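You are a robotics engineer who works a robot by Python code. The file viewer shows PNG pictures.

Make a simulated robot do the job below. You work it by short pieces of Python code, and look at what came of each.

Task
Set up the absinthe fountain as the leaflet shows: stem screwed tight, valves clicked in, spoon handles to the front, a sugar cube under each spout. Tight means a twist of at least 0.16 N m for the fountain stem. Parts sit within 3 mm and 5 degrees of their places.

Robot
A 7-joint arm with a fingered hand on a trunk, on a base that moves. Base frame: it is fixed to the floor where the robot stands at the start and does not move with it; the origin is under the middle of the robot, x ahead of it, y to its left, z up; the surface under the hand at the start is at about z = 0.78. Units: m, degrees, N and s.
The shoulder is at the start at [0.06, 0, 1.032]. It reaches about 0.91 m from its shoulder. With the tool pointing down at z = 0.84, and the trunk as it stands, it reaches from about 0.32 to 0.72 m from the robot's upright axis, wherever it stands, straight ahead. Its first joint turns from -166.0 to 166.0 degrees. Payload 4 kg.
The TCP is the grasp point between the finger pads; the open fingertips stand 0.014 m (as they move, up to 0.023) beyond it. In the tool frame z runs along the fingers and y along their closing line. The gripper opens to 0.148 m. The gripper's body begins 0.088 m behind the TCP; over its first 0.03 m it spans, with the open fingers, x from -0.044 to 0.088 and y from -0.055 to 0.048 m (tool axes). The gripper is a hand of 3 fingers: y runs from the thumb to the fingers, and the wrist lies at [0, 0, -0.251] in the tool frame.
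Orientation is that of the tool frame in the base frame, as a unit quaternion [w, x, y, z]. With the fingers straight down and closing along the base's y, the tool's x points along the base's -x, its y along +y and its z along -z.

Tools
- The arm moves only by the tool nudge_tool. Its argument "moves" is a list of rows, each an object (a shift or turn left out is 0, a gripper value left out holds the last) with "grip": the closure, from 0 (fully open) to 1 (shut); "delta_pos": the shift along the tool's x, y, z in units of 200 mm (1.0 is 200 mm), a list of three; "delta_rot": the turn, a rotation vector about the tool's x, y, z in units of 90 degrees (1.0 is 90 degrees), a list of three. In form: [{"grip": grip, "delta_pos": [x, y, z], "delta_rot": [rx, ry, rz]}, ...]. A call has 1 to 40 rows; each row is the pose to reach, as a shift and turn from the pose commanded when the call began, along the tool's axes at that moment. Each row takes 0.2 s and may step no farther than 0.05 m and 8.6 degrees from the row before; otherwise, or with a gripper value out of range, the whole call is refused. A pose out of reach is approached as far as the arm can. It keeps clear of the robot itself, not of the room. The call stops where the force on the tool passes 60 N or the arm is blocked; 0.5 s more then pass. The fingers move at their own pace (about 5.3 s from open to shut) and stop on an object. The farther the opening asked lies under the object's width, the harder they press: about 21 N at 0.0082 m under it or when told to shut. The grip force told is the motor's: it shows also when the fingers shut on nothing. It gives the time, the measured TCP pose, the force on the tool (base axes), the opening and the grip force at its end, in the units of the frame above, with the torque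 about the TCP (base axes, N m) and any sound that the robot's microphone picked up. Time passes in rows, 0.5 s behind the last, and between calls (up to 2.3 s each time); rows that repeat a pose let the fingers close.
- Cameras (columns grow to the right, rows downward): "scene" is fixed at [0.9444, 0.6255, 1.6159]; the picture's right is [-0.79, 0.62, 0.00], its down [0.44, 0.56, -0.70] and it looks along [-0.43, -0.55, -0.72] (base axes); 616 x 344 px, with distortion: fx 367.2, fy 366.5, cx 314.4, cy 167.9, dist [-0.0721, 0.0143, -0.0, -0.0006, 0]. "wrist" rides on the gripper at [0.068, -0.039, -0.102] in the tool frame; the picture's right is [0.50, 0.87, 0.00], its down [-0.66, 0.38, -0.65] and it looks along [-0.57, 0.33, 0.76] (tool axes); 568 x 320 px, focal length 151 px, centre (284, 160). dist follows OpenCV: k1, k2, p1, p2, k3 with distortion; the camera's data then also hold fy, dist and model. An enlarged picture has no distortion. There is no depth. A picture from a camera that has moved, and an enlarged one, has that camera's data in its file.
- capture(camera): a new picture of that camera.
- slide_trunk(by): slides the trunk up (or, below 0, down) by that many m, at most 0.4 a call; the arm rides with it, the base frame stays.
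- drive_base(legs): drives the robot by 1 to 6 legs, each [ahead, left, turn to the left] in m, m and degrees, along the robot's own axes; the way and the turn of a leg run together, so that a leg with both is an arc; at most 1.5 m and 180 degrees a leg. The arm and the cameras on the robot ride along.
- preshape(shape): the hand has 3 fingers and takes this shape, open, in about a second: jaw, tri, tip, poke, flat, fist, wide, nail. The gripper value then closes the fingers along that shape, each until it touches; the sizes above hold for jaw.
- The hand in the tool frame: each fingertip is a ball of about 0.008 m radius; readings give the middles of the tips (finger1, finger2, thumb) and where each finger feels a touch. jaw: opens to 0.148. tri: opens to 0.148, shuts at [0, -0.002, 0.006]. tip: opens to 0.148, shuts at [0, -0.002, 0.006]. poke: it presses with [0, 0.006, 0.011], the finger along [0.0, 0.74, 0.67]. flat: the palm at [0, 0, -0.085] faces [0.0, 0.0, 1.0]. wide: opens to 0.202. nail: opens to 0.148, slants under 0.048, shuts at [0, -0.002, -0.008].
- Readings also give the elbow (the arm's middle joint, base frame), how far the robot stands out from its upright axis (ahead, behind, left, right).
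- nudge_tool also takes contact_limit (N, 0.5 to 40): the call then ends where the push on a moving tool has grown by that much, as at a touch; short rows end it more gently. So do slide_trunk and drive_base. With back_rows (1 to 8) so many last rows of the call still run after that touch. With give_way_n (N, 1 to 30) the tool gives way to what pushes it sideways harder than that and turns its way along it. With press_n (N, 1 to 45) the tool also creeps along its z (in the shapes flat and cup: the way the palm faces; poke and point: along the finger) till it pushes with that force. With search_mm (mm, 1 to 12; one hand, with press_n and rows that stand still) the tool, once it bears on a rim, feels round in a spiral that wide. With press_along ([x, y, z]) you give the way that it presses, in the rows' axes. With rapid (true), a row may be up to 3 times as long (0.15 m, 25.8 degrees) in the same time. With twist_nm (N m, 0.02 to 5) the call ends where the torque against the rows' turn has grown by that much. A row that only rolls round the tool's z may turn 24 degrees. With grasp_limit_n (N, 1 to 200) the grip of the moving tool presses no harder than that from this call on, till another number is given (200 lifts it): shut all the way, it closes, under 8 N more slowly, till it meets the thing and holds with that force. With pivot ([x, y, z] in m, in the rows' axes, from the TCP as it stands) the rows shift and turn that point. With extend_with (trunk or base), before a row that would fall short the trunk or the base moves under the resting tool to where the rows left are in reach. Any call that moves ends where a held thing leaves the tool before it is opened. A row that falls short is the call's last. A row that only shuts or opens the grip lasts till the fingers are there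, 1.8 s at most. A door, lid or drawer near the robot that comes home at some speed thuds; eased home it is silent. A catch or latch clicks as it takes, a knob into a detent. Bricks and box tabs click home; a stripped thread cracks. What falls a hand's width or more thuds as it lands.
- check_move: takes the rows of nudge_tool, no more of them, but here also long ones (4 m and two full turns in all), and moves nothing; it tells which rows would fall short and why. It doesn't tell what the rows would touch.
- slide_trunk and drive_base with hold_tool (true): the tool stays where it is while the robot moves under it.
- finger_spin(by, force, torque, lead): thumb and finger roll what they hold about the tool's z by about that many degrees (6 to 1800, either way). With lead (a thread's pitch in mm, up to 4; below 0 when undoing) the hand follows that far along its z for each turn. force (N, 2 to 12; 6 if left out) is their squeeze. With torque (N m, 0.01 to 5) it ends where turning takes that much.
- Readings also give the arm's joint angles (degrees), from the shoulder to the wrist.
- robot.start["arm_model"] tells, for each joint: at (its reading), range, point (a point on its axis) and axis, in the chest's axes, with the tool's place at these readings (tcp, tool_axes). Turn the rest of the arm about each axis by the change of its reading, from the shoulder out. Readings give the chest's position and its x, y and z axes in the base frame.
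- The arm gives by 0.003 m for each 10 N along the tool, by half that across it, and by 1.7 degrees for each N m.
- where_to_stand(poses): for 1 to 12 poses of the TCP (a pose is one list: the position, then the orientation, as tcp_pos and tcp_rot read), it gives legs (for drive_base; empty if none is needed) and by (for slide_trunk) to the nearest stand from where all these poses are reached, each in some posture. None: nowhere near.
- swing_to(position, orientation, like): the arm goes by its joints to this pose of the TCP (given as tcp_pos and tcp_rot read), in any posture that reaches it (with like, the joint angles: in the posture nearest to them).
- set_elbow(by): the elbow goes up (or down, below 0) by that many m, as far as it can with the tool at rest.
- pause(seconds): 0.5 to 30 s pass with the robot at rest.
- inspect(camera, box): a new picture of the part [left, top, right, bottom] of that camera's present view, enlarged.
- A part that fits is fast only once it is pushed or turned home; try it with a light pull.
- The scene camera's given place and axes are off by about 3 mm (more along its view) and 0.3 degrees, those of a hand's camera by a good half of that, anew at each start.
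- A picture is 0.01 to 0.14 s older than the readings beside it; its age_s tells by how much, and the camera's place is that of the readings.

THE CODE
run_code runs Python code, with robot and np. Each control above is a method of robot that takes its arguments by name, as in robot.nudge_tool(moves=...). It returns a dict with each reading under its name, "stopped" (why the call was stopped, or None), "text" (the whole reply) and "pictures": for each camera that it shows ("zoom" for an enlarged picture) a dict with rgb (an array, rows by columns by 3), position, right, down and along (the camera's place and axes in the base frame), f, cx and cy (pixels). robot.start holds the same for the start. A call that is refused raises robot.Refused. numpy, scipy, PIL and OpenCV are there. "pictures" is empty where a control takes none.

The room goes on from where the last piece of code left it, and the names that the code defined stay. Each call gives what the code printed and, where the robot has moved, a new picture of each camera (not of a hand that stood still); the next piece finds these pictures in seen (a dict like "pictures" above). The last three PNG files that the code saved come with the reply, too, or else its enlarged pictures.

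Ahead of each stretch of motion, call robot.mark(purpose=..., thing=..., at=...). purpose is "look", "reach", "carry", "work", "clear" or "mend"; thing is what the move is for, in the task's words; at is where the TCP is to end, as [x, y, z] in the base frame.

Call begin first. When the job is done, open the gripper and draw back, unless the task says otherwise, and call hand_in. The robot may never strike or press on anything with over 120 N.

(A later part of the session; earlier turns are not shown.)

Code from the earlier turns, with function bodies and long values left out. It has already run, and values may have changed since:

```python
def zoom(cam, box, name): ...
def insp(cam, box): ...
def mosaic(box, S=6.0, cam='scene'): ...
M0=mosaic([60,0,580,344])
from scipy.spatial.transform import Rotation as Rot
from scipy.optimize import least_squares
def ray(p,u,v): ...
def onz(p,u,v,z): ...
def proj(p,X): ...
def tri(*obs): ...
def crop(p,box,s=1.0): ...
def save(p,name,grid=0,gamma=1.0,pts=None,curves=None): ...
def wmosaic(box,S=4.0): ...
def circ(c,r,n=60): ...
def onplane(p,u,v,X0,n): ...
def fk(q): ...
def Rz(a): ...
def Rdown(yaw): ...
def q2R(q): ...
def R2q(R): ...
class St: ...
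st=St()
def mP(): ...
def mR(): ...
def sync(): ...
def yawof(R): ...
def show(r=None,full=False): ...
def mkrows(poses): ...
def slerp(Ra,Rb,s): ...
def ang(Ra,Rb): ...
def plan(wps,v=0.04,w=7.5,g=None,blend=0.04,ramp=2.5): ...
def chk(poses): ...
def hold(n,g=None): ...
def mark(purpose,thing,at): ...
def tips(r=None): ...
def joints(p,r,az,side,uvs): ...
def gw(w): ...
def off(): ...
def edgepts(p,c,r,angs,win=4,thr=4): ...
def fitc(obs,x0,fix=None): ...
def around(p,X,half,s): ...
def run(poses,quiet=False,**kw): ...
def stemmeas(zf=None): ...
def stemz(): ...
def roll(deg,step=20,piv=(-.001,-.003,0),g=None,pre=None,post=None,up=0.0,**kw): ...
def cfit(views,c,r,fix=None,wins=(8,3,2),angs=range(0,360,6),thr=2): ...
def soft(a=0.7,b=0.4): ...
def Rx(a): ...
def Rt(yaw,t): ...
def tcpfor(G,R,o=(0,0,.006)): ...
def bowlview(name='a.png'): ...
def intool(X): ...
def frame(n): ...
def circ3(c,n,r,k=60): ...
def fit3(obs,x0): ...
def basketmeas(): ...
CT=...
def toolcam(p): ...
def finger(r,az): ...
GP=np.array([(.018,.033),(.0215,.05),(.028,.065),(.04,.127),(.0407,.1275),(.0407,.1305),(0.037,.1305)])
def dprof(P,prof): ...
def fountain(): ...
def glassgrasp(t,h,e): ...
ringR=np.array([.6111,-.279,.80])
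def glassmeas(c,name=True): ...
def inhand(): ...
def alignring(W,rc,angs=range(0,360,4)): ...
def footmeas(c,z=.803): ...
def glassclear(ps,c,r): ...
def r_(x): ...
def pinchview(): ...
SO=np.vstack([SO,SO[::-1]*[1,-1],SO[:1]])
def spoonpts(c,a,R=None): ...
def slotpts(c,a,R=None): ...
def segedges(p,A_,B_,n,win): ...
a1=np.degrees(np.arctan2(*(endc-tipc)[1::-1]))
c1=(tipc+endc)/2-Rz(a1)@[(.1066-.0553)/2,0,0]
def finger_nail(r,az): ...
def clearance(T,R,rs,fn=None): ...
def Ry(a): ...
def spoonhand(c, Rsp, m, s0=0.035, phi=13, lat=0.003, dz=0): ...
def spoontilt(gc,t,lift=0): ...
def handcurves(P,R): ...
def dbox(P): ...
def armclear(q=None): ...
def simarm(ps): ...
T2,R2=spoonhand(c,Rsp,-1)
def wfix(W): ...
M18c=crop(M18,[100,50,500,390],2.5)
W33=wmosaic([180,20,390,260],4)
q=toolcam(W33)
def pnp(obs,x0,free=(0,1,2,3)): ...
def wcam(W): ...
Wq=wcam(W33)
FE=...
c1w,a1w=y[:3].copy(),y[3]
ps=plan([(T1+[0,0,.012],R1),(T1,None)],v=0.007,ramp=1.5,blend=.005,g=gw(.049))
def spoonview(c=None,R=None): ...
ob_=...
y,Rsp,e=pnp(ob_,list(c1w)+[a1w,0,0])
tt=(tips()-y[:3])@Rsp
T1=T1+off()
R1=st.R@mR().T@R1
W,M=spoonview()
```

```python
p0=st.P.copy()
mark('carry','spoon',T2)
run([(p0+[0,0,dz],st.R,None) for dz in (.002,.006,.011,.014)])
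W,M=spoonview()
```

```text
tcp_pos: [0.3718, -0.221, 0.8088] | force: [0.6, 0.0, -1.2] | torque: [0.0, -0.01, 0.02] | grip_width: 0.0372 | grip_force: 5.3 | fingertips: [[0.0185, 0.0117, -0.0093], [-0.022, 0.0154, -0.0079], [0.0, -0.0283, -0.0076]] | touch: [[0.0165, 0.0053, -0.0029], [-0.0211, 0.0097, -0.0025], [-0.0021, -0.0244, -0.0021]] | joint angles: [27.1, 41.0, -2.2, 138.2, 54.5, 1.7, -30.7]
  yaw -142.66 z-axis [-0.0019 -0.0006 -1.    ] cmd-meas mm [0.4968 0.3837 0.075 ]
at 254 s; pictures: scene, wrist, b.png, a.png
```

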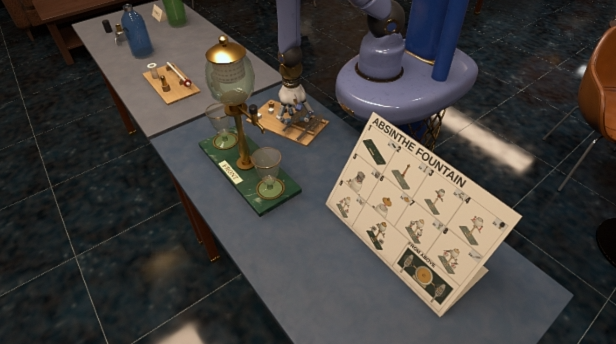

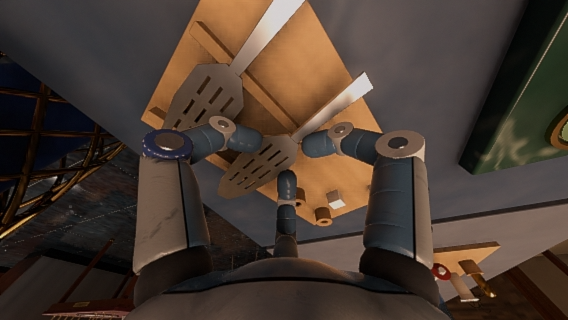

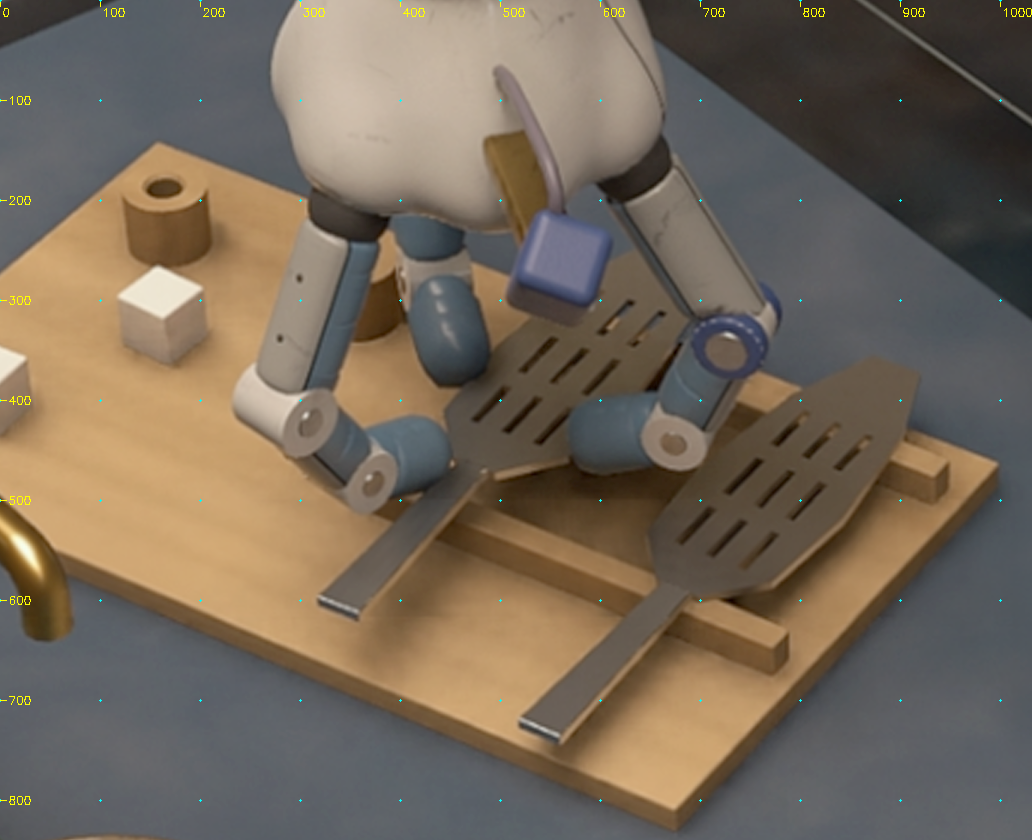

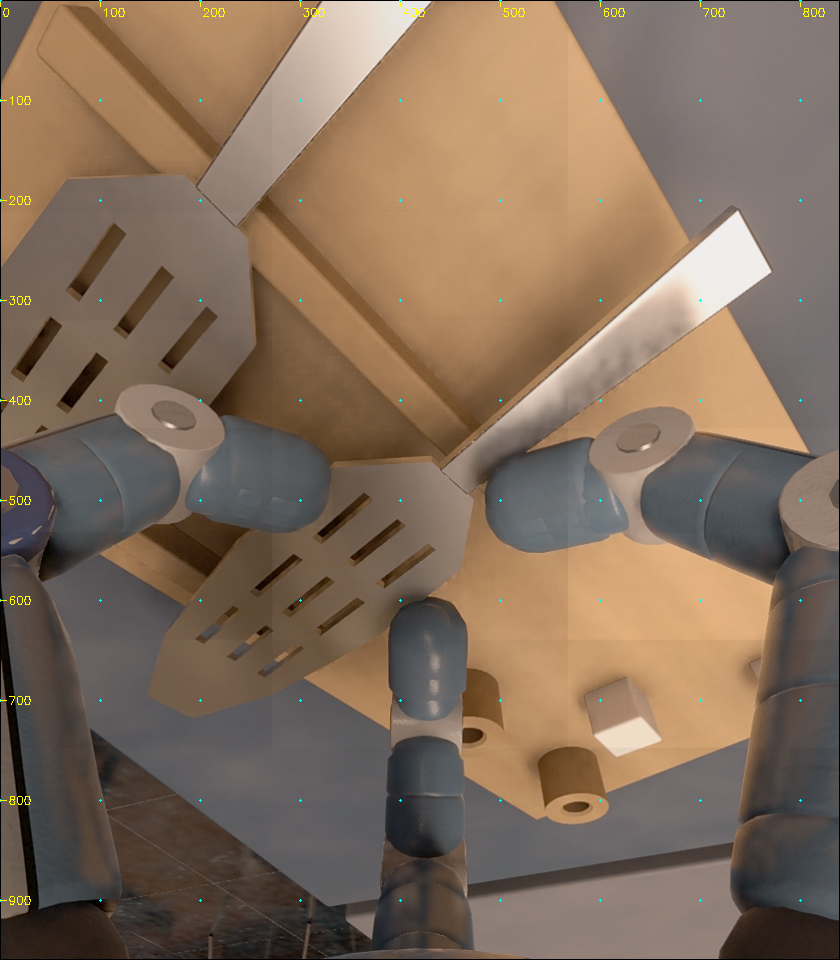

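```python
pix=dict(endL=(739,210),endR=(772,270),rootL=(443,470),rootR=(468,493),shR=(460,570),tipL=(149,694),tipR=(195,717),slot=(309,596))
y,Rsp,e=pnp([(W,FE[n],uv) for n,uv in pix.items()],list(y[:3]+[0,0,.012])+[y[3],0,0],free=(0,1,2,3,4));print(y,e)
hc,hR=intool(y[:3]),mR().T@Rsp;print(hc,(tips()-y[:3])@Rsp)
Wlift=W
def handfor(c,Rsp): R=Rsp@hR.T;return np.array(c)-R@hc,R
T2,R2=handfor(*spoontilt(ringR,14,.008));T3,R3=handfor(*spoontilt(ringR+[-.012,-.085,0],11,.018))
print(T2,T3,clearance(T2,R2,[.03]*3,finger_nail))
ps=plan([(st.P+[0,0,.03],None),([.50,-.36,.85],Rdown(-155)),([.585,-.40,.945],slerp(Rdown(-160),R3,.6)),(T3,R3)],v=.03,blend=[.012,.05,.03],ramp=3)
def spoonglass(ps,gc):
    S=np.vstack([np.linspace(SO[i],SO[i+1],6) for i in range(len(SO)-1)]);S=np.c_[S,np.full(len(S),-.002)]@hR.T+hc
    m=min(dprof(P+S@R.T-gc,GP).min() for P,R,g in ps)
    f=1
    for P,R,g in ps:
        for az in (30,150,270):
            Sx,rad=finger_nail(.028,az);f=min(f,(dprof(P+Sx@R.T-gc,GP)-rad).min())
    return round(m*1000,1),round(f*1000,1)
cl=np.min([clearance(P,R,[.028]*3,finger_nail) for P,R,g in ps],0);sg=spoonglass(ps,ringR);Qs=simarm(ps);ac=min(armclear(q) for q in Qs);print(cl,sg,ac,Qs[-1].round())
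t=robot.check_move(moves=mkrows(ps+[(T2,R2,None)]))['text'];print(len(ps),t)
if t.startswith('every row') and cl.min()>10 and min(sg)>8 and ac>15:
    mark('carry','spoon',T2)
    run(ps);print(armclear(),st.r['elbow'])
    W,M=spoonview(mP()+mR()@hc,mR()@hR)
```

```text
[ 0.3387 -0.2291  0.813  22.2389 -0.2905  0.    ] [-0.5 -0.5  0.5  0.7 -0.6 -0.1  0.3  0.4  0.4 -0.8 -0.1  0.2 -0.1 -0.   0.2 -0.1]
[-0.0312 -0.0136 -0.0042] [[ 0.0546 -0.0115  0.0048]
 [ 0.0165 -0.0256  0.0036]
 [ 0.0263  0.0223  0.0033]]
[ 0.6444 -0.2837  0.9379] [ 0.6325 -0.3687  0.9475] [ 5.1 72.9 26.8 21.7]
[ 17.1 100.2 102.3  24.2] (np.float64(34.4), np.float64(25.1)) 45.1 [ 12.  69. -43.  48.  33.  83.  33.]
17 every row is in reach
fingertips at the last pose, as now bent (base frame): [[0.668, -0.289, 0.941], [0.63, -0.303, 0.949], [0.639, -0.256, 0.947]]
tcp_pos: [0.6324, -0.3667, 0.9459] | force: [-0.6, 0.5, -0.7] | torque: [-0.02, 0.0, 0.01] | grip_width: 0.0372 | grip_force: 6.1 | fingertips: [[0.0185, 0.0117, -0.0093], [-0.022, 0.0154, -0.0079], [0.0, -0.0283, -0.0076]] | touch: [[0.0174, 0.0047, -0.0036], [-0.0219, 0.0101, -0.0025], [-0.0023, -0.023, -0.0019]] | joint angles: [12.3, 68.4, -40.7, 47.1, 31.1, 83.4, 33.5]
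  yaw -163.94 z-axis [-0.2045 -0.0027 -0.9789] cmd-meas mm [ 0.0722 -2.002   1.5896]
46.4 [0.4316, -0.1701, 1.2508]
at 258 s; pictures: scene, wrist, b.png, a.png
```

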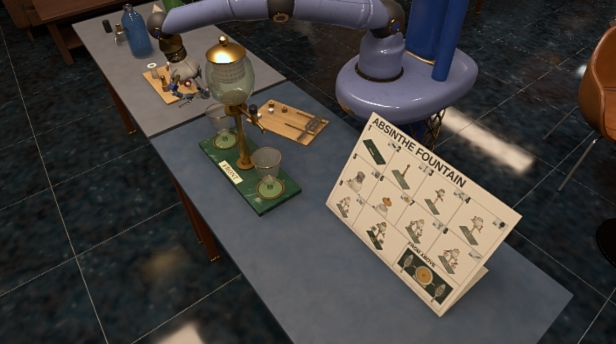

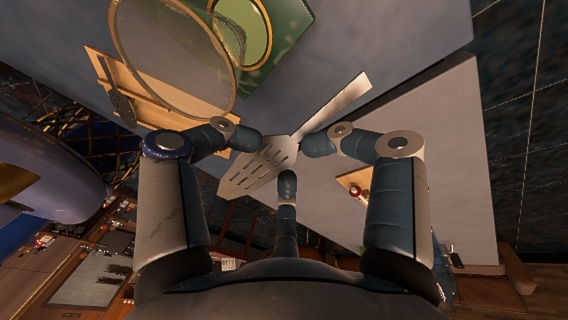

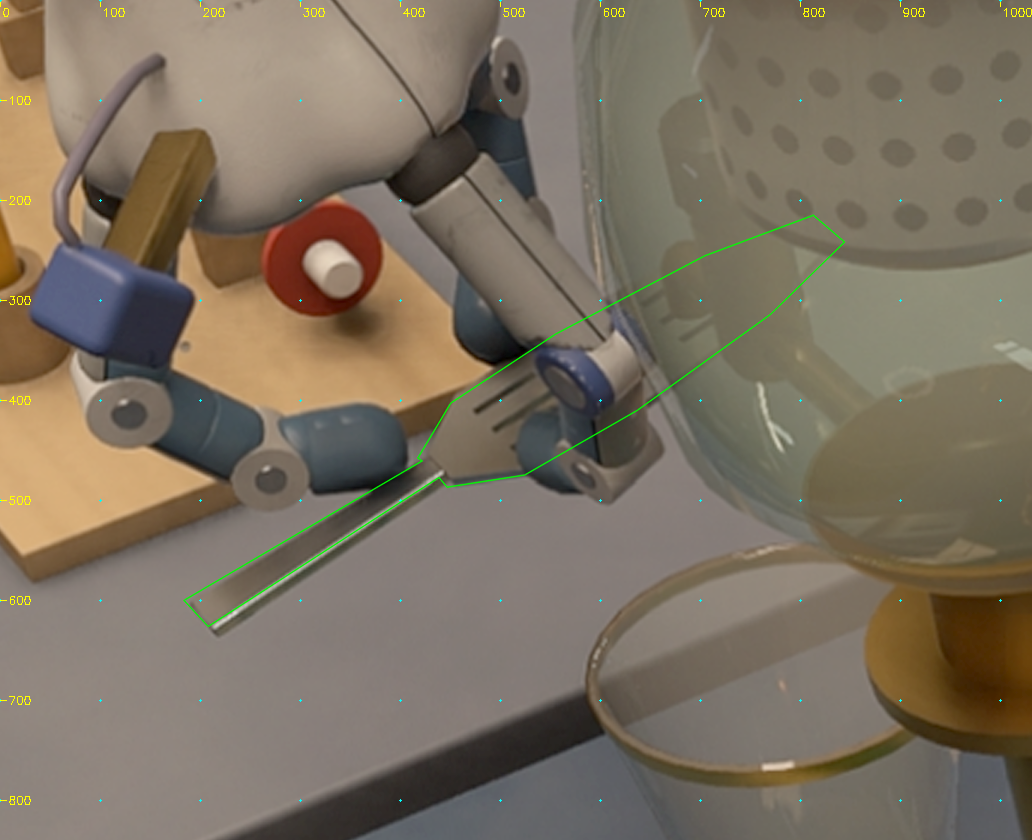

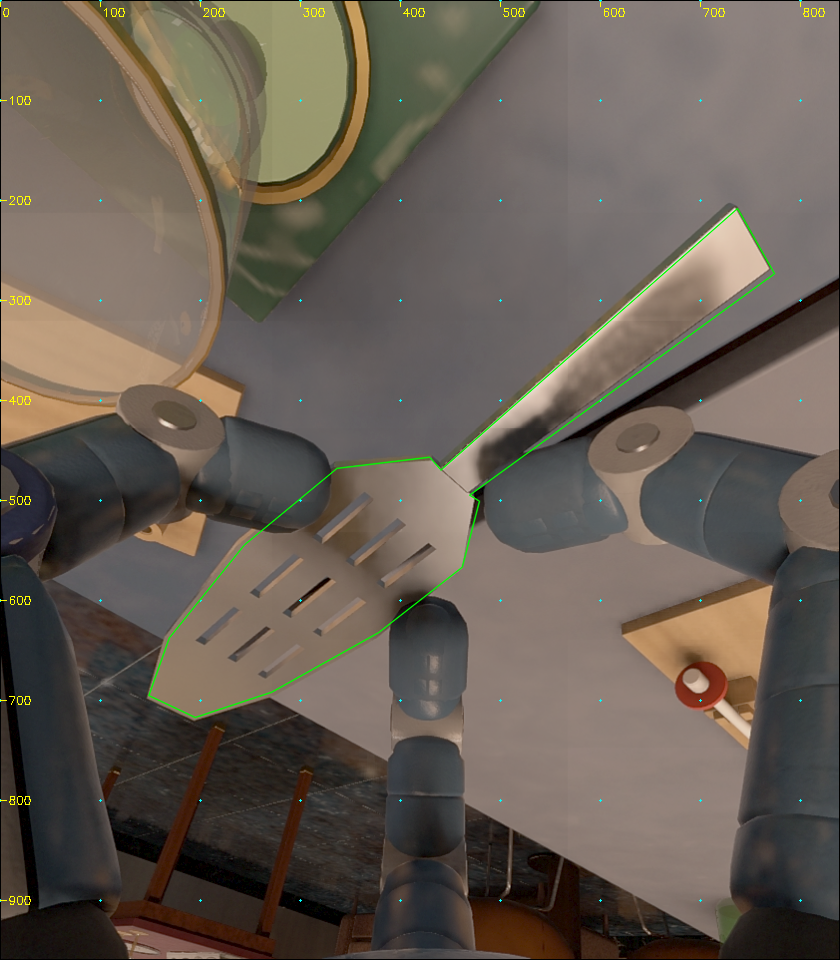

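```python
import inspect as _i
r=robot.capture(camera='scene');p=r['pictures']['scene']
from PIL import Image
Image.fromarray(p['rgb']).resize((1232,688),Image.LANCZOS).save('s.png')
q0=np.array(st.r['joint angles'],float);ch=np.array(st.r['chest position'])
def jac(q):
    p,Rq,_=fk(q);J=np.zeros((6,7))
    for i in range(7):
        q2=q.copy();q2[i]+=.01;p2,R2_,_=fk(q2);J[:,i]=np.r_[p2-p,Rot.from_matrix(R2_@Rq.T).as_rotvec()]/.01
    return J
def ikto(q,P,R,n=8):
    q=q.copy()
    for it in range(n):
        p,Rq,_=fk(q);e=np.r_[P-np.array(st.r['chest position'])-p,Rot.from_matrix(R@Rq.T).as_rotvec()]
        q=q+np.linalg.pinv(jac(q))@e*(.5 if it<4 else 1)
    return q
def nullwalk(q,steps,d=3):
    p0,R0_,_=fk(q);P=p0+np.array(st.r['chest position']);out=[];prev=None
    for k in range(steps):
        n=np.linalg.svd(jac(q))[2][-1]
        if prev is None: n=n*np.sign(n[2])*np.sign(d)
        elif n@prev<0: n=-n
        prev=n;q=ikto(q+n*abs(d),P,R0_,6);out.append(q.copy())
    return out
for q in [q0]+nullwalk(q0,16,7):
    _,_,pts=fk(q);q2=ikto(q,T2,R2,12)
    print(np.round(q,1),np.round(pts[3]+ch,3),armclear(q),'->',np.round(q2,1),armclear(q2))
print([ (j['range']) for j in robot.start['arm_model']['joints']] if 'joints' in robot.start['arm_model'] else robot.start['arm_model'])
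```

```text
[ 12.3  68.4 -40.7  47.1  31.1  83.4  33.5] [ 0.431 -0.171  1.251] 46.4 -> [  2.3  66.7 -40.7  53.8  30.8  82.6  40.2] -2.6
[ 13.8  67.3 -35.9  47.1  26.7  82.5  35.1] [ 0.428 -0.177  1.255] 52.3 -> [  4.1  65.5 -35.9  53.8  26.5  81.6  42.1] 1.5
[ 15.4  66.3 -31.1  47.1  22.4  81.7  36.8] [ 0.424 -0.183  1.259] 57.9 -> [  5.9  64.4 -31.1  53.8  22.2  80.7  44. ] 5.3
[ 17.1  65.5 -26.3  47.1  18.   81.1  38.6] [ 0.421 -0.189  1.263] 63.4 -> [  7.9  63.4 -26.3  53.8  17.9  80.   46. ] 9.1
[ 18.9  64.8 -21.5  47.1  13.7  80.6  40.3] [ 0.418 -0.195  1.265] 68.6 -> [  9.9  62.6 -21.4  53.8  13.6  79.4  47.9] 12.6
[ 20.7  64.2 -16.7  47.1   9.4  80.3  42.1] [ 0.414 -0.201  1.268] 73.5 -> [ 11.9  62.  -16.5  53.8   9.4  79.   49.9] 16.1
[ 22.5  63.8 -11.8  47.1   5.   80.   43.9] [ 0.411 -0.208  1.269] 78.1 -> [ 14.   61.5 -11.6  53.8   5.1  78.8  52. ] 19.3
[24.4 63.5 -7.  47.1  0.7 79.9 45.7] [ 0.407 -0.214  1.27 ] 82.6 -> [16.2 61.2 -6.8 53.8  0.9 78.7 54. ] 22.5
[26.3 63.4 -2.1 47.1 -3.6 80.  47.5] [ 0.404 -0.221  1.271] 86.8 -> [18.4 61.1 -1.9 53.8 -3.3 78.7 56. ] 25.5
[28.2 63.4  2.8 47.1 -7.8 80.2 49.3] [ 0.401 -0.228  1.271] 90.7 -> [20.5 61.1  3.  53.8 -7.5 78.9 58. ] 28.3
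[ 30.1  63.5   7.6  47.1 -12.1  80.5  51.1] [ 0.397 -0.234  1.27 ] 94.4 -> [ 22.7  61.3   7.9  53.8 -11.7  79.2  60. ] 31.1
[ 32.   63.8  12.5  47.1 -16.4  80.9  52.8] [ 0.394 -0.241  1.269] 97.9 -> [ 24.8  61.6  12.8  53.8 -15.9  79.7  61.9] 33.7
[ 33.9  64.3  17.4  47.1 -20.7  81.5  54.5] [ 0.391 -0.247  1.267] 101.2 -> [ 26.9  62.1  17.7  53.8 -20.   80.3  63.9] 36.2
[ 35.7  64.9  22.2  47.1 -25.   82.2  56.2] [ 0.387 -0.254  1.265] 104.3 -> [ 29.   62.8  22.5  53.8 -24.2  81.1  65.8] 38.5
[ 37.4  65.6  27.1  47.1 -29.3  83.   57.9] [ 0.384 -0.26   1.262] 107.2 -> [ 31.   63.6  27.4  53.8 -28.4  82.   67.6] 40.7
[ 39.1  66.5  31.9  47.1 -33.6  84.   59.4] [ 0.381 -0.267  1.259] 109.9 -> [ 32.9  64.6  32.2  53.8 -32.6  83.   69.4] 42.8
[ 40.7  67.5  36.7  47.1 -37.9  85.1  60.9] [ 0.379 -0.273  1.255] 112.3 -> [ 34.7  65.8  37.1  53.8 -36.8  84.2  71.1] 44.8
{'at': [11.93, -14.51, -32.7, 122.16, -8.26, 70.32, -130.99], 'range': [[-164.0, 164.0], [-84.0, 118.0], [-147.0, 147.0], [2.0, 147.0], [-164.0, 164.0], [-115.0, 115.0], [-172.0, 172.0]], 'point': [[0.06, 0.0, -0.1617], [0.06, 0.0, 0.0002], [0.0353, 0.0052, 0.098], [0.0026, -0.008, 0.3338], [0.0819, -0.0839, 0.3329], [0.2382, -0.2197, 0.2589], [0.2382, -0.2197, 0.1889]], 'axis': [[0.0, 0.0, -1.0], [0.2067, 0.9784, 0.0], [-0.2451, 0.0518, 0.9681], [0.6856, 0.7153, 0.1353], [0.7108, -0.6176, -0.3368], [0.6559, 0.7549, 0.0], [-0.0001, 0.0001, -1.0]], 'slides': [False, False, False, False, False, False, False], 'tcp': [0.2381, -0.2197, 0.0082], 'tool_axes': [[-1.0, 0.0, 0.0001], [0.0, 1.0, 0.0001], [-0.0001, 0.0001, -1.0]]}
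at 258 s; pictures: s.png
```

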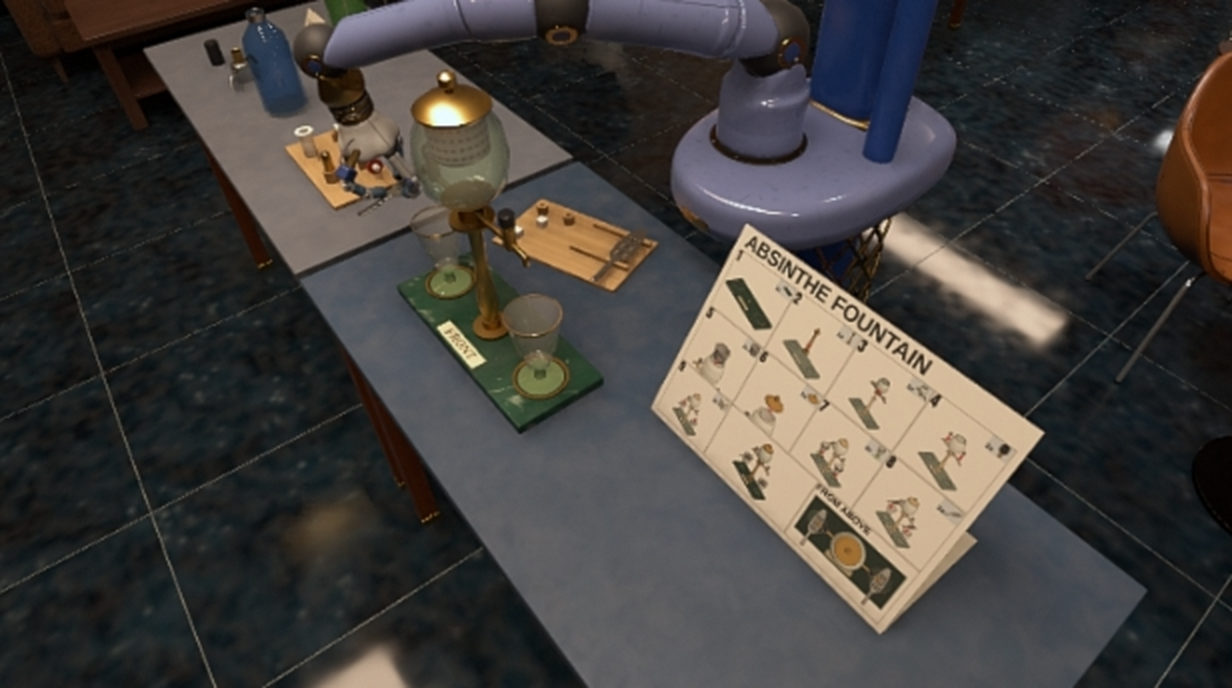

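```python
mark('carry','spoon',T2)
r=robot.set_elbow(by=0.021);st.r=r;show(full=True)
print(armclear(), armclear(ikto(np.array(r['joint angles'],float),T2,R2,12)))
```

```text
time_s: 258.4 | tcp_pos: [0.6319, -0.3681, 0.9463] | tcp_rot: [-0.013, 0.985, 0.139, -0.101] | force: [0.4, -0.7, -1.0] | torque: [-0.04, -0.04, 0.02] | grip_width: 0.0372 | grip_force: 5.1 | shape: nail | fingertips: [[0.0185, 0.0117, -0.0093], [-0.022, 0.0154, -0.0079], [0.0, -0.0283, -0.0076]] | touch: [[0.0173, 0.006, -0.0032], [-0.0214, 0.0099, -0.0023], [-0.0018, -0.0247, -0.0027]] | joint angles: [18.5, 64.8, -22.7, 47.2, 14.7, 80.6, 39.9] | elbow: [0.4202, -0.1921, 1.2652] | trunk travel left (down, up): [-0.588, 0.002] | robot x, y, heading: [0.0604, -0.0791, 0.1] | stands out: [0.681, 0.345, 0.332, 0.353] | chest position: [0.0599, -0.0795, 1.1522] | chest axes: [[1.0, 0.0002, 0.0], [-0.0002, 1.0, 0.0003], [0.0, -0.0003, 1.0]]
  yaw -163.94 z-axis [-0.2026 -0.0025 -0.9793] cmd-meas mm [ 0.5722 -0.602   1.1896]
68.6 11.8
at 258 s; pictures: scene, wrist
```

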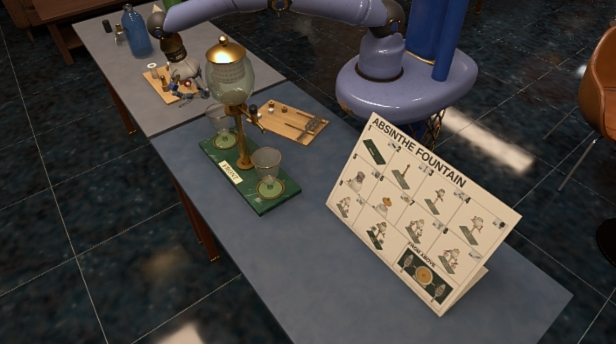

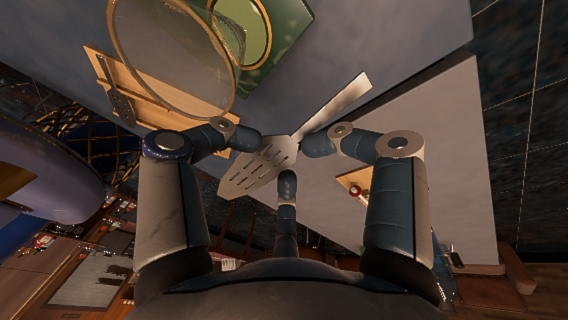

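```python
gR=np.array([.6110,-.2786,.80]);gL=np.array([.6093,-.0087,.80])
print(handfor(*spoontilt(gR,14,.008)),T2)
ps=plan([(T2,R2)],v=.012,w=3)
print(len(ps))
for P,R,g in ps: print(np.round(P,4),clearance(P,R,[.022,.027,.028],finger_nail))
print(spoonglass(ps,gR),[armclear(q) for q in simarm(ps)])
for t,l in [(14,.008),(12,.004),(10,.003),(8,.003),(6,.003),(4,.003),(0,.003),(0,0)]:
    T,R=handfor(*spoontilt(gR,t,l));print(t,l,np.round(T,4),clearance(T,R,[.022,.027,.028],finger_nail),clearance(T,R,[.034,.034,.034],finger_nail),spoonglass([(T,R,None)],gR),armclear(ikto(np.array(st.r['joint angles'],float),T,R,12)))
print(SO)
tp=np.array(st.r['fingertips']);print('tips in spoon frame',(tp-hc)@hR)
```

```text
(array([ 0.6443, -0.2833,  0.9379]), array([[ 0.9329,  0.2602, -0.2488],
       [ 0.2682, -0.9634, -0.0019],
       [-0.2401, -0.0649, -0.9686]])) [ 0.6444 -0.2837  0.9379]
10
[ 0.6328 -0.3664  0.9472] [ 45.6 105.3 100.   22.7]
[ 0.6338 -0.3595  0.9465] [ 40.  100.6  93.4  18.8]
[ 0.6353 -0.3488  0.9452] [31.7 93.8 83.1 14.1]
[ 0.6369 -0.3374  0.944 ] [23.8 87.4 72.4 11.8]
[ 0.6385 -0.3261  0.9427] [17.1 81.9 62.  13.1]
[ 0.6401 -0.3148  0.9414] [11.7 77.6 52.  17.4]
[ 0.6417 -0.3034  0.9401] [ 7.8 74.6 42.4 19.8]
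[ 0.6432 -0.2927  0.9389] [ 5.8 73.1 33.7 19.9]
[ 0.6441 -0.2859  0.9381] [ 5.2 72.9 28.4 21.2]
[ 0.6444 -0.2837  0.9379] [ 5.1 72.9 26.7 21.7]
(np.float64(8.2), np.float64(9.0)) [np.float64(67.1), np.float64(62.5), np.float64(55.2), np.float64(47.5), np.float64(39.8), np.float64(32.2), np.float64(24.5), np.float64(17.5), np.float64(13.2), np.float64(11.8)]
14 0.008 [ 0.6443 -0.2833  0.9379] [ 4.9 72.7 26.3 21.7] [ 4.9 72.7 26.6 21.5] (np.float64(8.2), np.float64(9.0)) 11.6
12 0.004 [ 0.6444 -0.2833  0.9336] [ 0.5 70.  24.6 20.6] [ 0.5 70.  24.8 20.4] (np.float64(4.4), np.float64(4.6)) 12.5
10 0.003 [ 0.6444 -0.2833  0.9324] [-3.  67.1 23.  18.3] [-3.  67.1 23.1 18.1] (np.float64(3.4), np.float64(3.2)) 14.7
8 0.003 [ 0.6444 -0.2833  0.9321] [-4.2 64.2 21.3 15.7] [-4.2 64.2 21.4 15.6] (np.float64(3.3), np.float64(2.8)) 17.2
6 0.003 [ 0.6445 -0.2833  0.9319] [-4.2 61.3 19.6 12.9] [-4.2 61.3 19.6 12.8] (np.float64(3.3), np.float64(2.3)) 19.4
4 0.003 [ 0.6446 -0.2833  0.9316] [-4.2 58.3 18.  10.2] [-4.2 58.3 18.  10.1] (np.float64(3.3), np.float64(1.9)) 21.4
0 0.003 [ 0.6447 -0.2833  0.9311] [-7.5 52.4 15.7  4.7] [-7.5 52.4 15.7  4.7] (np.float64(3.0), np.float64(1.0)) 25.0
0 0 [ 0.6447 -0.2833  0.9281] [-7.5 52.3 15.5  5.7] [-7.5 52.3 15.5  5.7] (np.float64(0.0), np.float64(-1.8)) 23.6
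[[-0.0553  0.007 ]
 [-0.031   0.015 ]
 [ 0.006   0.019 ]
 [ 0.034   0.0175]
 [ 0.048   0.007 ]
 [ 0.048   0.004 ]
 [ 0.1066  0.006 ]
 [ 0.1066 -0.006 ]
 [ 0.048  -0.004 ]
 [ 0.048  -0.007 ]
 [ 0.034  -0.0175]
 [ 0.006  -0.019 ]
 [-0.031  -0.015 ]
 [-0.0553 -0.007 ]
 [-0.0553  0.007 ]]
tips in spoon frame [[ 0.0546 -0.0115  0.0048]
 [ 0.0165 -0.0256  0.0036]
 [ 0.0263  0.0223  0.0033]]
at 258 s; pictures: none, as the robot has not moved
```

```python
T2,R2=handfor(*spoontilt(gR,14,.008))
mark('carry','spoon',T2)
ps=plan([(T2+[0,0,.001],R2)],v=.012,w=3)
run(ps,contact_limit=4);show(full=True);print(armclear())
c_=mP()+mR()@hc;R_=mR()@hR;print(c_,spoontilt(gR,14,.008)[0])
W,M=spoonview(c_,R_)
```

```text
tcp_pos: [0.644, -0.2828, 0.9378] | force: [0.5, 0.0, -0.3] | torque: [-0.01, 0.0, 0.0] | grip_width: 0.0372 | grip_force: 4.5 | fingertips: [[0.0185, 0.0117, -0.0093], [-0.022, 0.0154, -0.0079], [0.0, -0.0283, -0.0076]] | touch: [[0.0175, 0.0047, -0.0028], [-0.0216, 0.0095, -0.002], [-0.0018, -0.0239, -0.0018]] | joint angles: [9.6, 63.0, -22.3, 53.2, 14.7, 80.1, 47.5]
  yaw -164.47 z-axis [-0.2508  0.0039 -0.968 ] cmd-meas mm [ 0.3294 -0.5024  1.0765]
time_s: 262.6 | tcp_pos: [0.644, -0.2828, 0.9378] | tcp_rot: [-0.019, 0.983, 0.134, -0.125] | force: [0.5, 0.0, -0.3] | torque: [-0.01, 0.0, 0.0] | grip_width: 0.0372 | grip_force: 4.5 | shape: nail | fingertips: [[0.0185, 0.0117, -0.0093], [-0.022, 0.0154, -0.0079], [0.0, -0.0283, -0.0076]] | touch: [[0.0175, 0.0047, -0.0028], [-0.0216, 0.0095, -0.002], [-0.0018, -0.0239, -0.0018]] | joint angles: [9.6, 63.0, -22.3, 53.2, 14.7, 80.1, 47.5] | elbow: [0.4285, -0.1464, 1.2755] | joints allow a turn about the tool's z of: [140.0, -240.0] | trunk travel left (down, up): [-0.588, 0.002] | robot x, y, heading: [0.0604, -0.0791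, 0.1] | stands out: [0.706, 0.345, 0.332, 0.328] | chest position: [0.0602, -0.0794, 1.1522] | chest axes: [[1.0, 0.0002, -0.0003], [-0.0002, 1.0, 0.0001], [0.0003, -0.0001, 1.0]]
  yaw -164.47 z-axis [-0.2508  0.0039 -0.968 ] cmd-meas mm [ 0.3294 -0.5024  1.0765]
12.2
[ 0.6124 -0.2781  0.9503] [ 0.6127 -0.2786  0.9503]
at 263 s; pictures: scene, wrist, b.png, a.png
```

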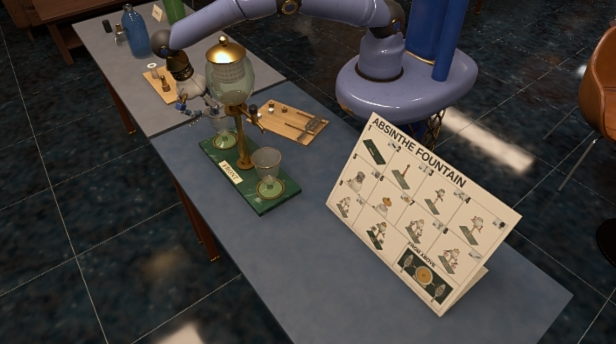

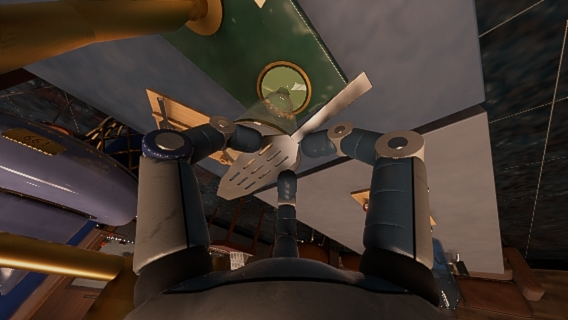

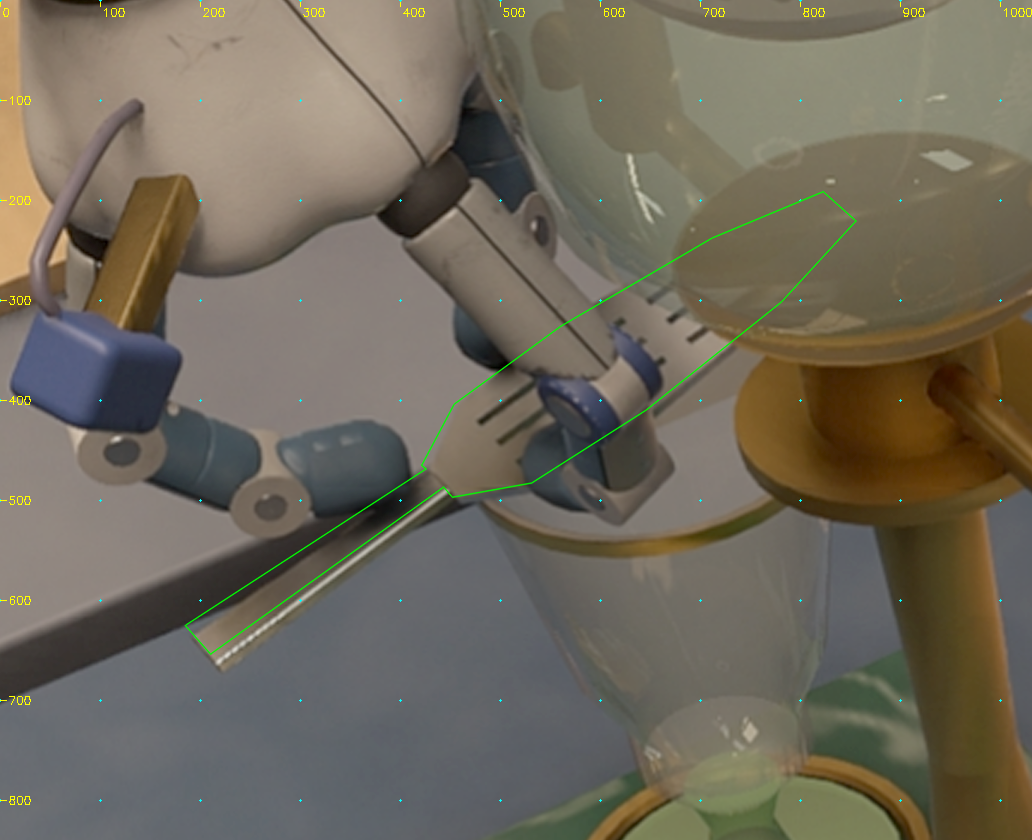

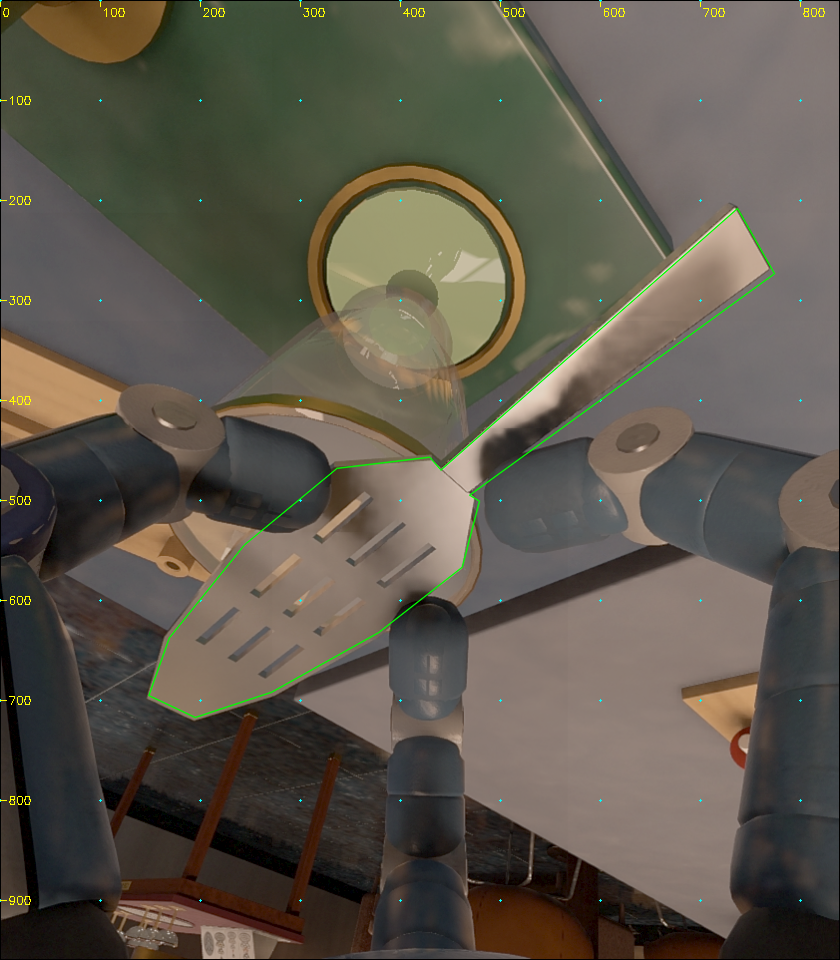

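```python
print(FE)
rim=[circ([.6111,-.2783,.9305],.0407),circ([.6111,-.2783,.9305],.037)]
save(crop(W,[130,150,800,760],1.6),'a.png',100,.6,curves=rim+[circ([.6109,-.2789,.803],.034)])
save(M,'b.png',100,.7,curves=rim)
```

```text
{'endL': (0.1066, 0.006, 0.001), 'endR': (0.1066, -0.006, 0.001), 'rootL': (0.048, 0.004, 0.001), 'rootR': (0.048, -0.004, 0.001), 'shL': (0.034, 0.0175, 0), 'shR': (0.034, -0.0175, 0), 'tipL': (-0.0553, 0.007, 0), 'tipR': (-0.0553, -0.007, 0), 'slot': (0.004, 0, 0)}
at 263 s; pictures: a.png, b.png
```

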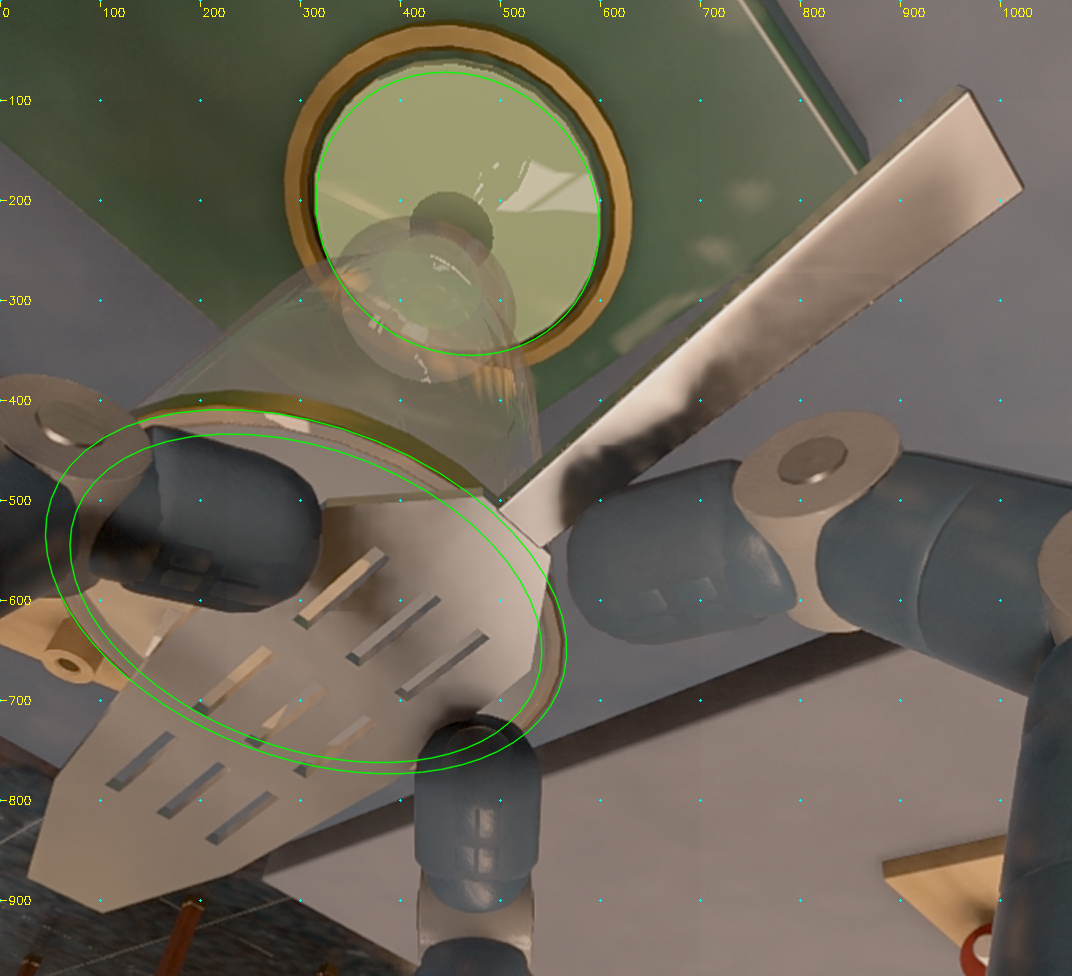

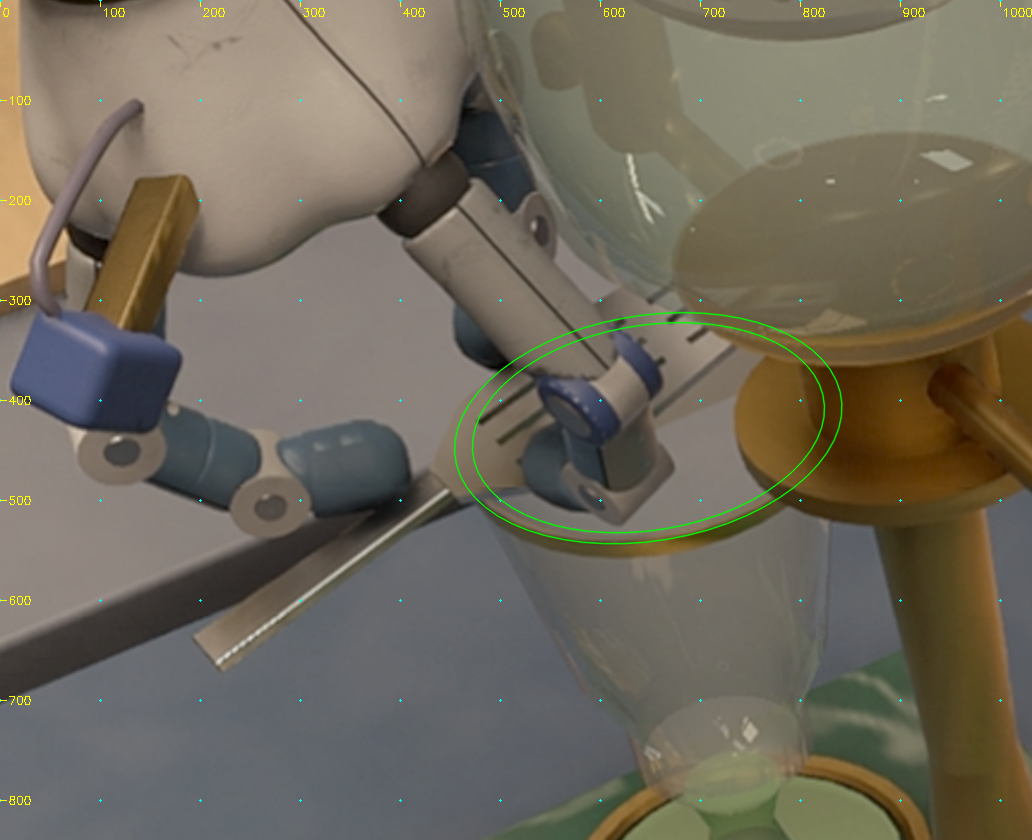

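```python
Wc=crop(W,[130,150,800,760],1.6)
ow=[(Wc,FE[k],uv) for k,uv in dict(endL=(962,92),endR=(1022,187),rootL=(501,512),rootR=(541,545),tipL=(28,876),tipR=(102,912),shL=(329,508),shR=(533,670),slot=(290,717)).items()]
om=[(M,FE[k],uv) for k,uv in dict(endL=(216,663),endR=(194,637),rootL=(447,490),rootR=(431,471)).items()]
for o in (ow,ow+om,ow+om+om):
    y,Rs,e=pnp(o,list(c_)+[.5,14,0],range(6));print(y,e, 'pivot',y[:3]+Rs@[.0407,0,-.002])
print(c_,Rot.from_matrix(R_).as_euler('ZYX',degrees=True),c_+R_@[.0407,0,-.002])
save(M,'b.png',100,.7,curves=[spoonpts(y[:3],0,Rs)]+slotpts(y[:3],0,Rs),pts=list(tips()))
save(Wc,'a.png',100,.6,curves=[spoonpts(y[:3],0,Rs)]+slotpts(y[:3],0,Rs),pts=list(tips()))
```

```text
[ 0.6124 -0.2783  0.9505  0.6139 15.0497 -0.1292] [ 0.1 -0.5  0.1  0.7 -0.6 -0.5  0.2  0.6  0.2  0.3  0.2  0.3  0.3 -0.1 -0.3 -0.5 -0.2 -0.3] pivot [ 0.6512 -0.2779  0.938 ]
[ 0.6123 -0.2784  0.9502  0.4959 15.5339  0.3796] [-0.4 -0.4 -0.6  0.6 -0.5 -0.7  0.3  0.3  0.1  0.5  0.2  0.4  0.5 -0.2 -0.2 -0.9 -0.1 -0.5  0.1 -0.3 -0.6 -0.9 -0.3  0.  -0.6  0.2] pivot [ 0.651  -0.278   0.9374]
[ 0.6122 -0.2784  0.9502  0.4717 15.6635  0.8318] [-0.5 -0.3 -0.8  0.6 -0.5 -0.7  0.3  0.2  0.   0.6  0.1  0.4  0.5 -0.2 -0.3 -1.1 -0.1 -0.5  0.2 -0.2 -0.5 -0.7 -0.2  0.1 -0.5  0.3  0.2 -0.2 -0.5
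 -0.7 -0.2  0.1 -0.5  0.3] pivot [ 0.6509 -0.278   0.9373]
[ 0.6124 -0.2781  0.9503] [ 0.4635 14.1169  0.3299] [ 0.6514 -0.2778  0.9384]
at 263 s; pictures: b.png, a.png
```

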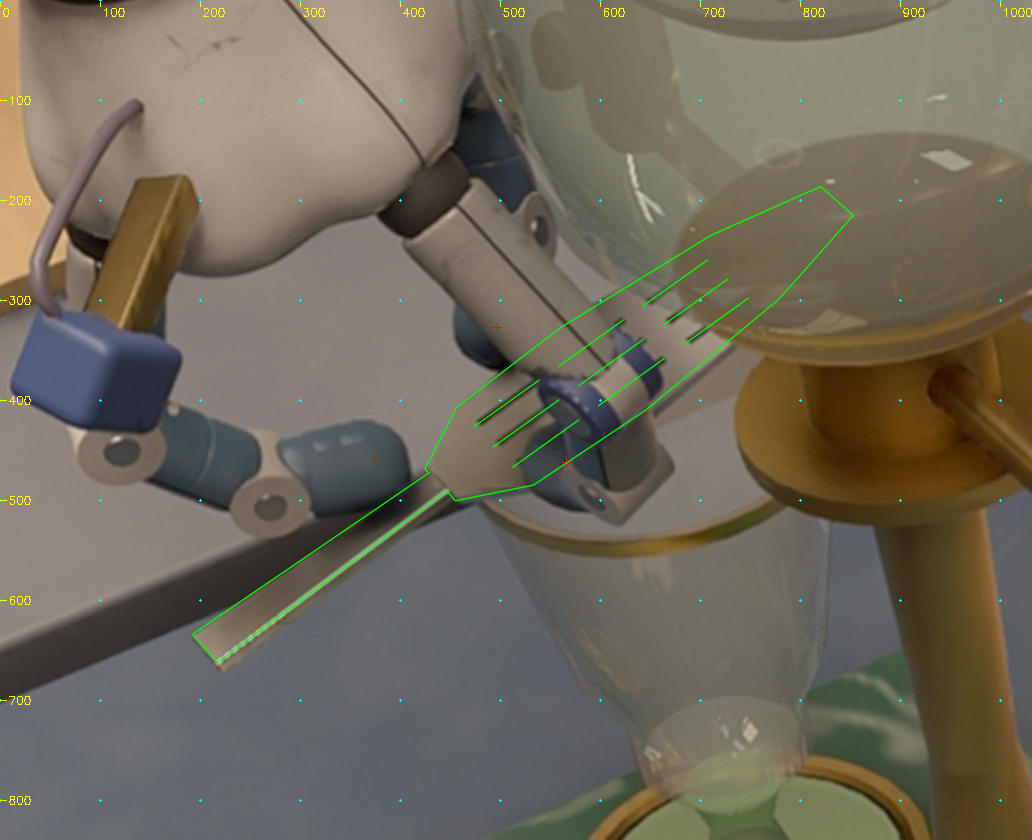

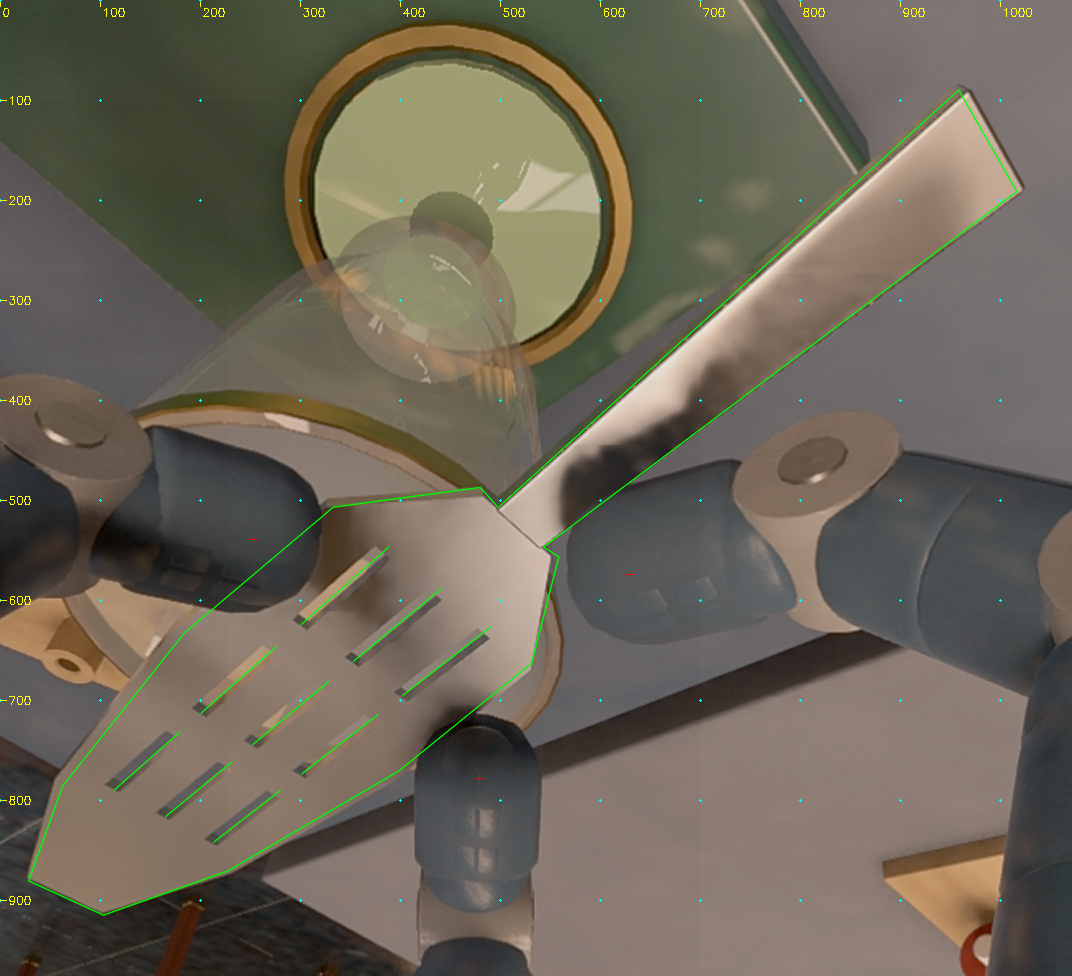

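```python
y,Rs,e=pnp(ow+om,list(c_)+[.5,14,0],range(6))
hc=mR().T@(y[:3]-mP());hR=mR().T@Rs
T3,R3=handfor(*spoontilt(gR+[-.0005,0,0],13.5,.0008))
print(T3,clearance(T3,R3,[.022,.027,.028],finger_nail),spoonglass([(T3,R3,None)],gR))
o_=off();print(o_)
mark('carry','spoon',T3)
run(plan([(T3+o_,R3@mR().T@st.R)],v=.002,w=1),contact_limit=1.5)
c_=mP()+mR()@hc;R_=mR()@hR;print(c_,c_+R_@[.0407,0,-.002])
W,M=spoonview(c_,R_)
save(M,'b.png',100,.7,curves=rim+[spoonpts(c_,0,R_)]);save(crop(W,[130,150,800,760],1.6),'a.png',100,.6,curves=rim+[spoonpts(c_,0,R_)])
```

```text
[ 0.6442 -0.2831  0.9315] [ 0.2 70.  24.3 21.4] (np.float64(1.2), np.float64(2.4))
[ 0.0003 -0.0005  0.0011]
tcp_pos: [0.6447, -0.2841, 0.931] | force: [0.2, 0.2, -0.8] | torque: [0.03, 0.03, 0.0] | grip_width: 0.0372 | grip_force: 5.7 | fingertips: [[0.0185, 0.0117, -0.0093], [-0.022, 0.0154, -0.0079], [0.0, -0.0283, -0.0076]] | touch: [[0.0168, 0.0052, -0.0035], [-0.0205, 0.0105, -0.0021], [-0.0023, -0.0239, -0.0028]] | joint angles: [9.1, 61.4, -22.2, 57.4, 15.0, 75.7, 46.7]
  yaw -164.16 z-axis [-0.2164 -0.002  -0.9763] cmd-meas mm [-0.131   0.5434  1.5686]
[ 0.6125 -0.2798  0.9423] [ 0.6516 -0.2793  0.9308]
at 264 s; pictures: scene, wrist, b.png, a.png
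```

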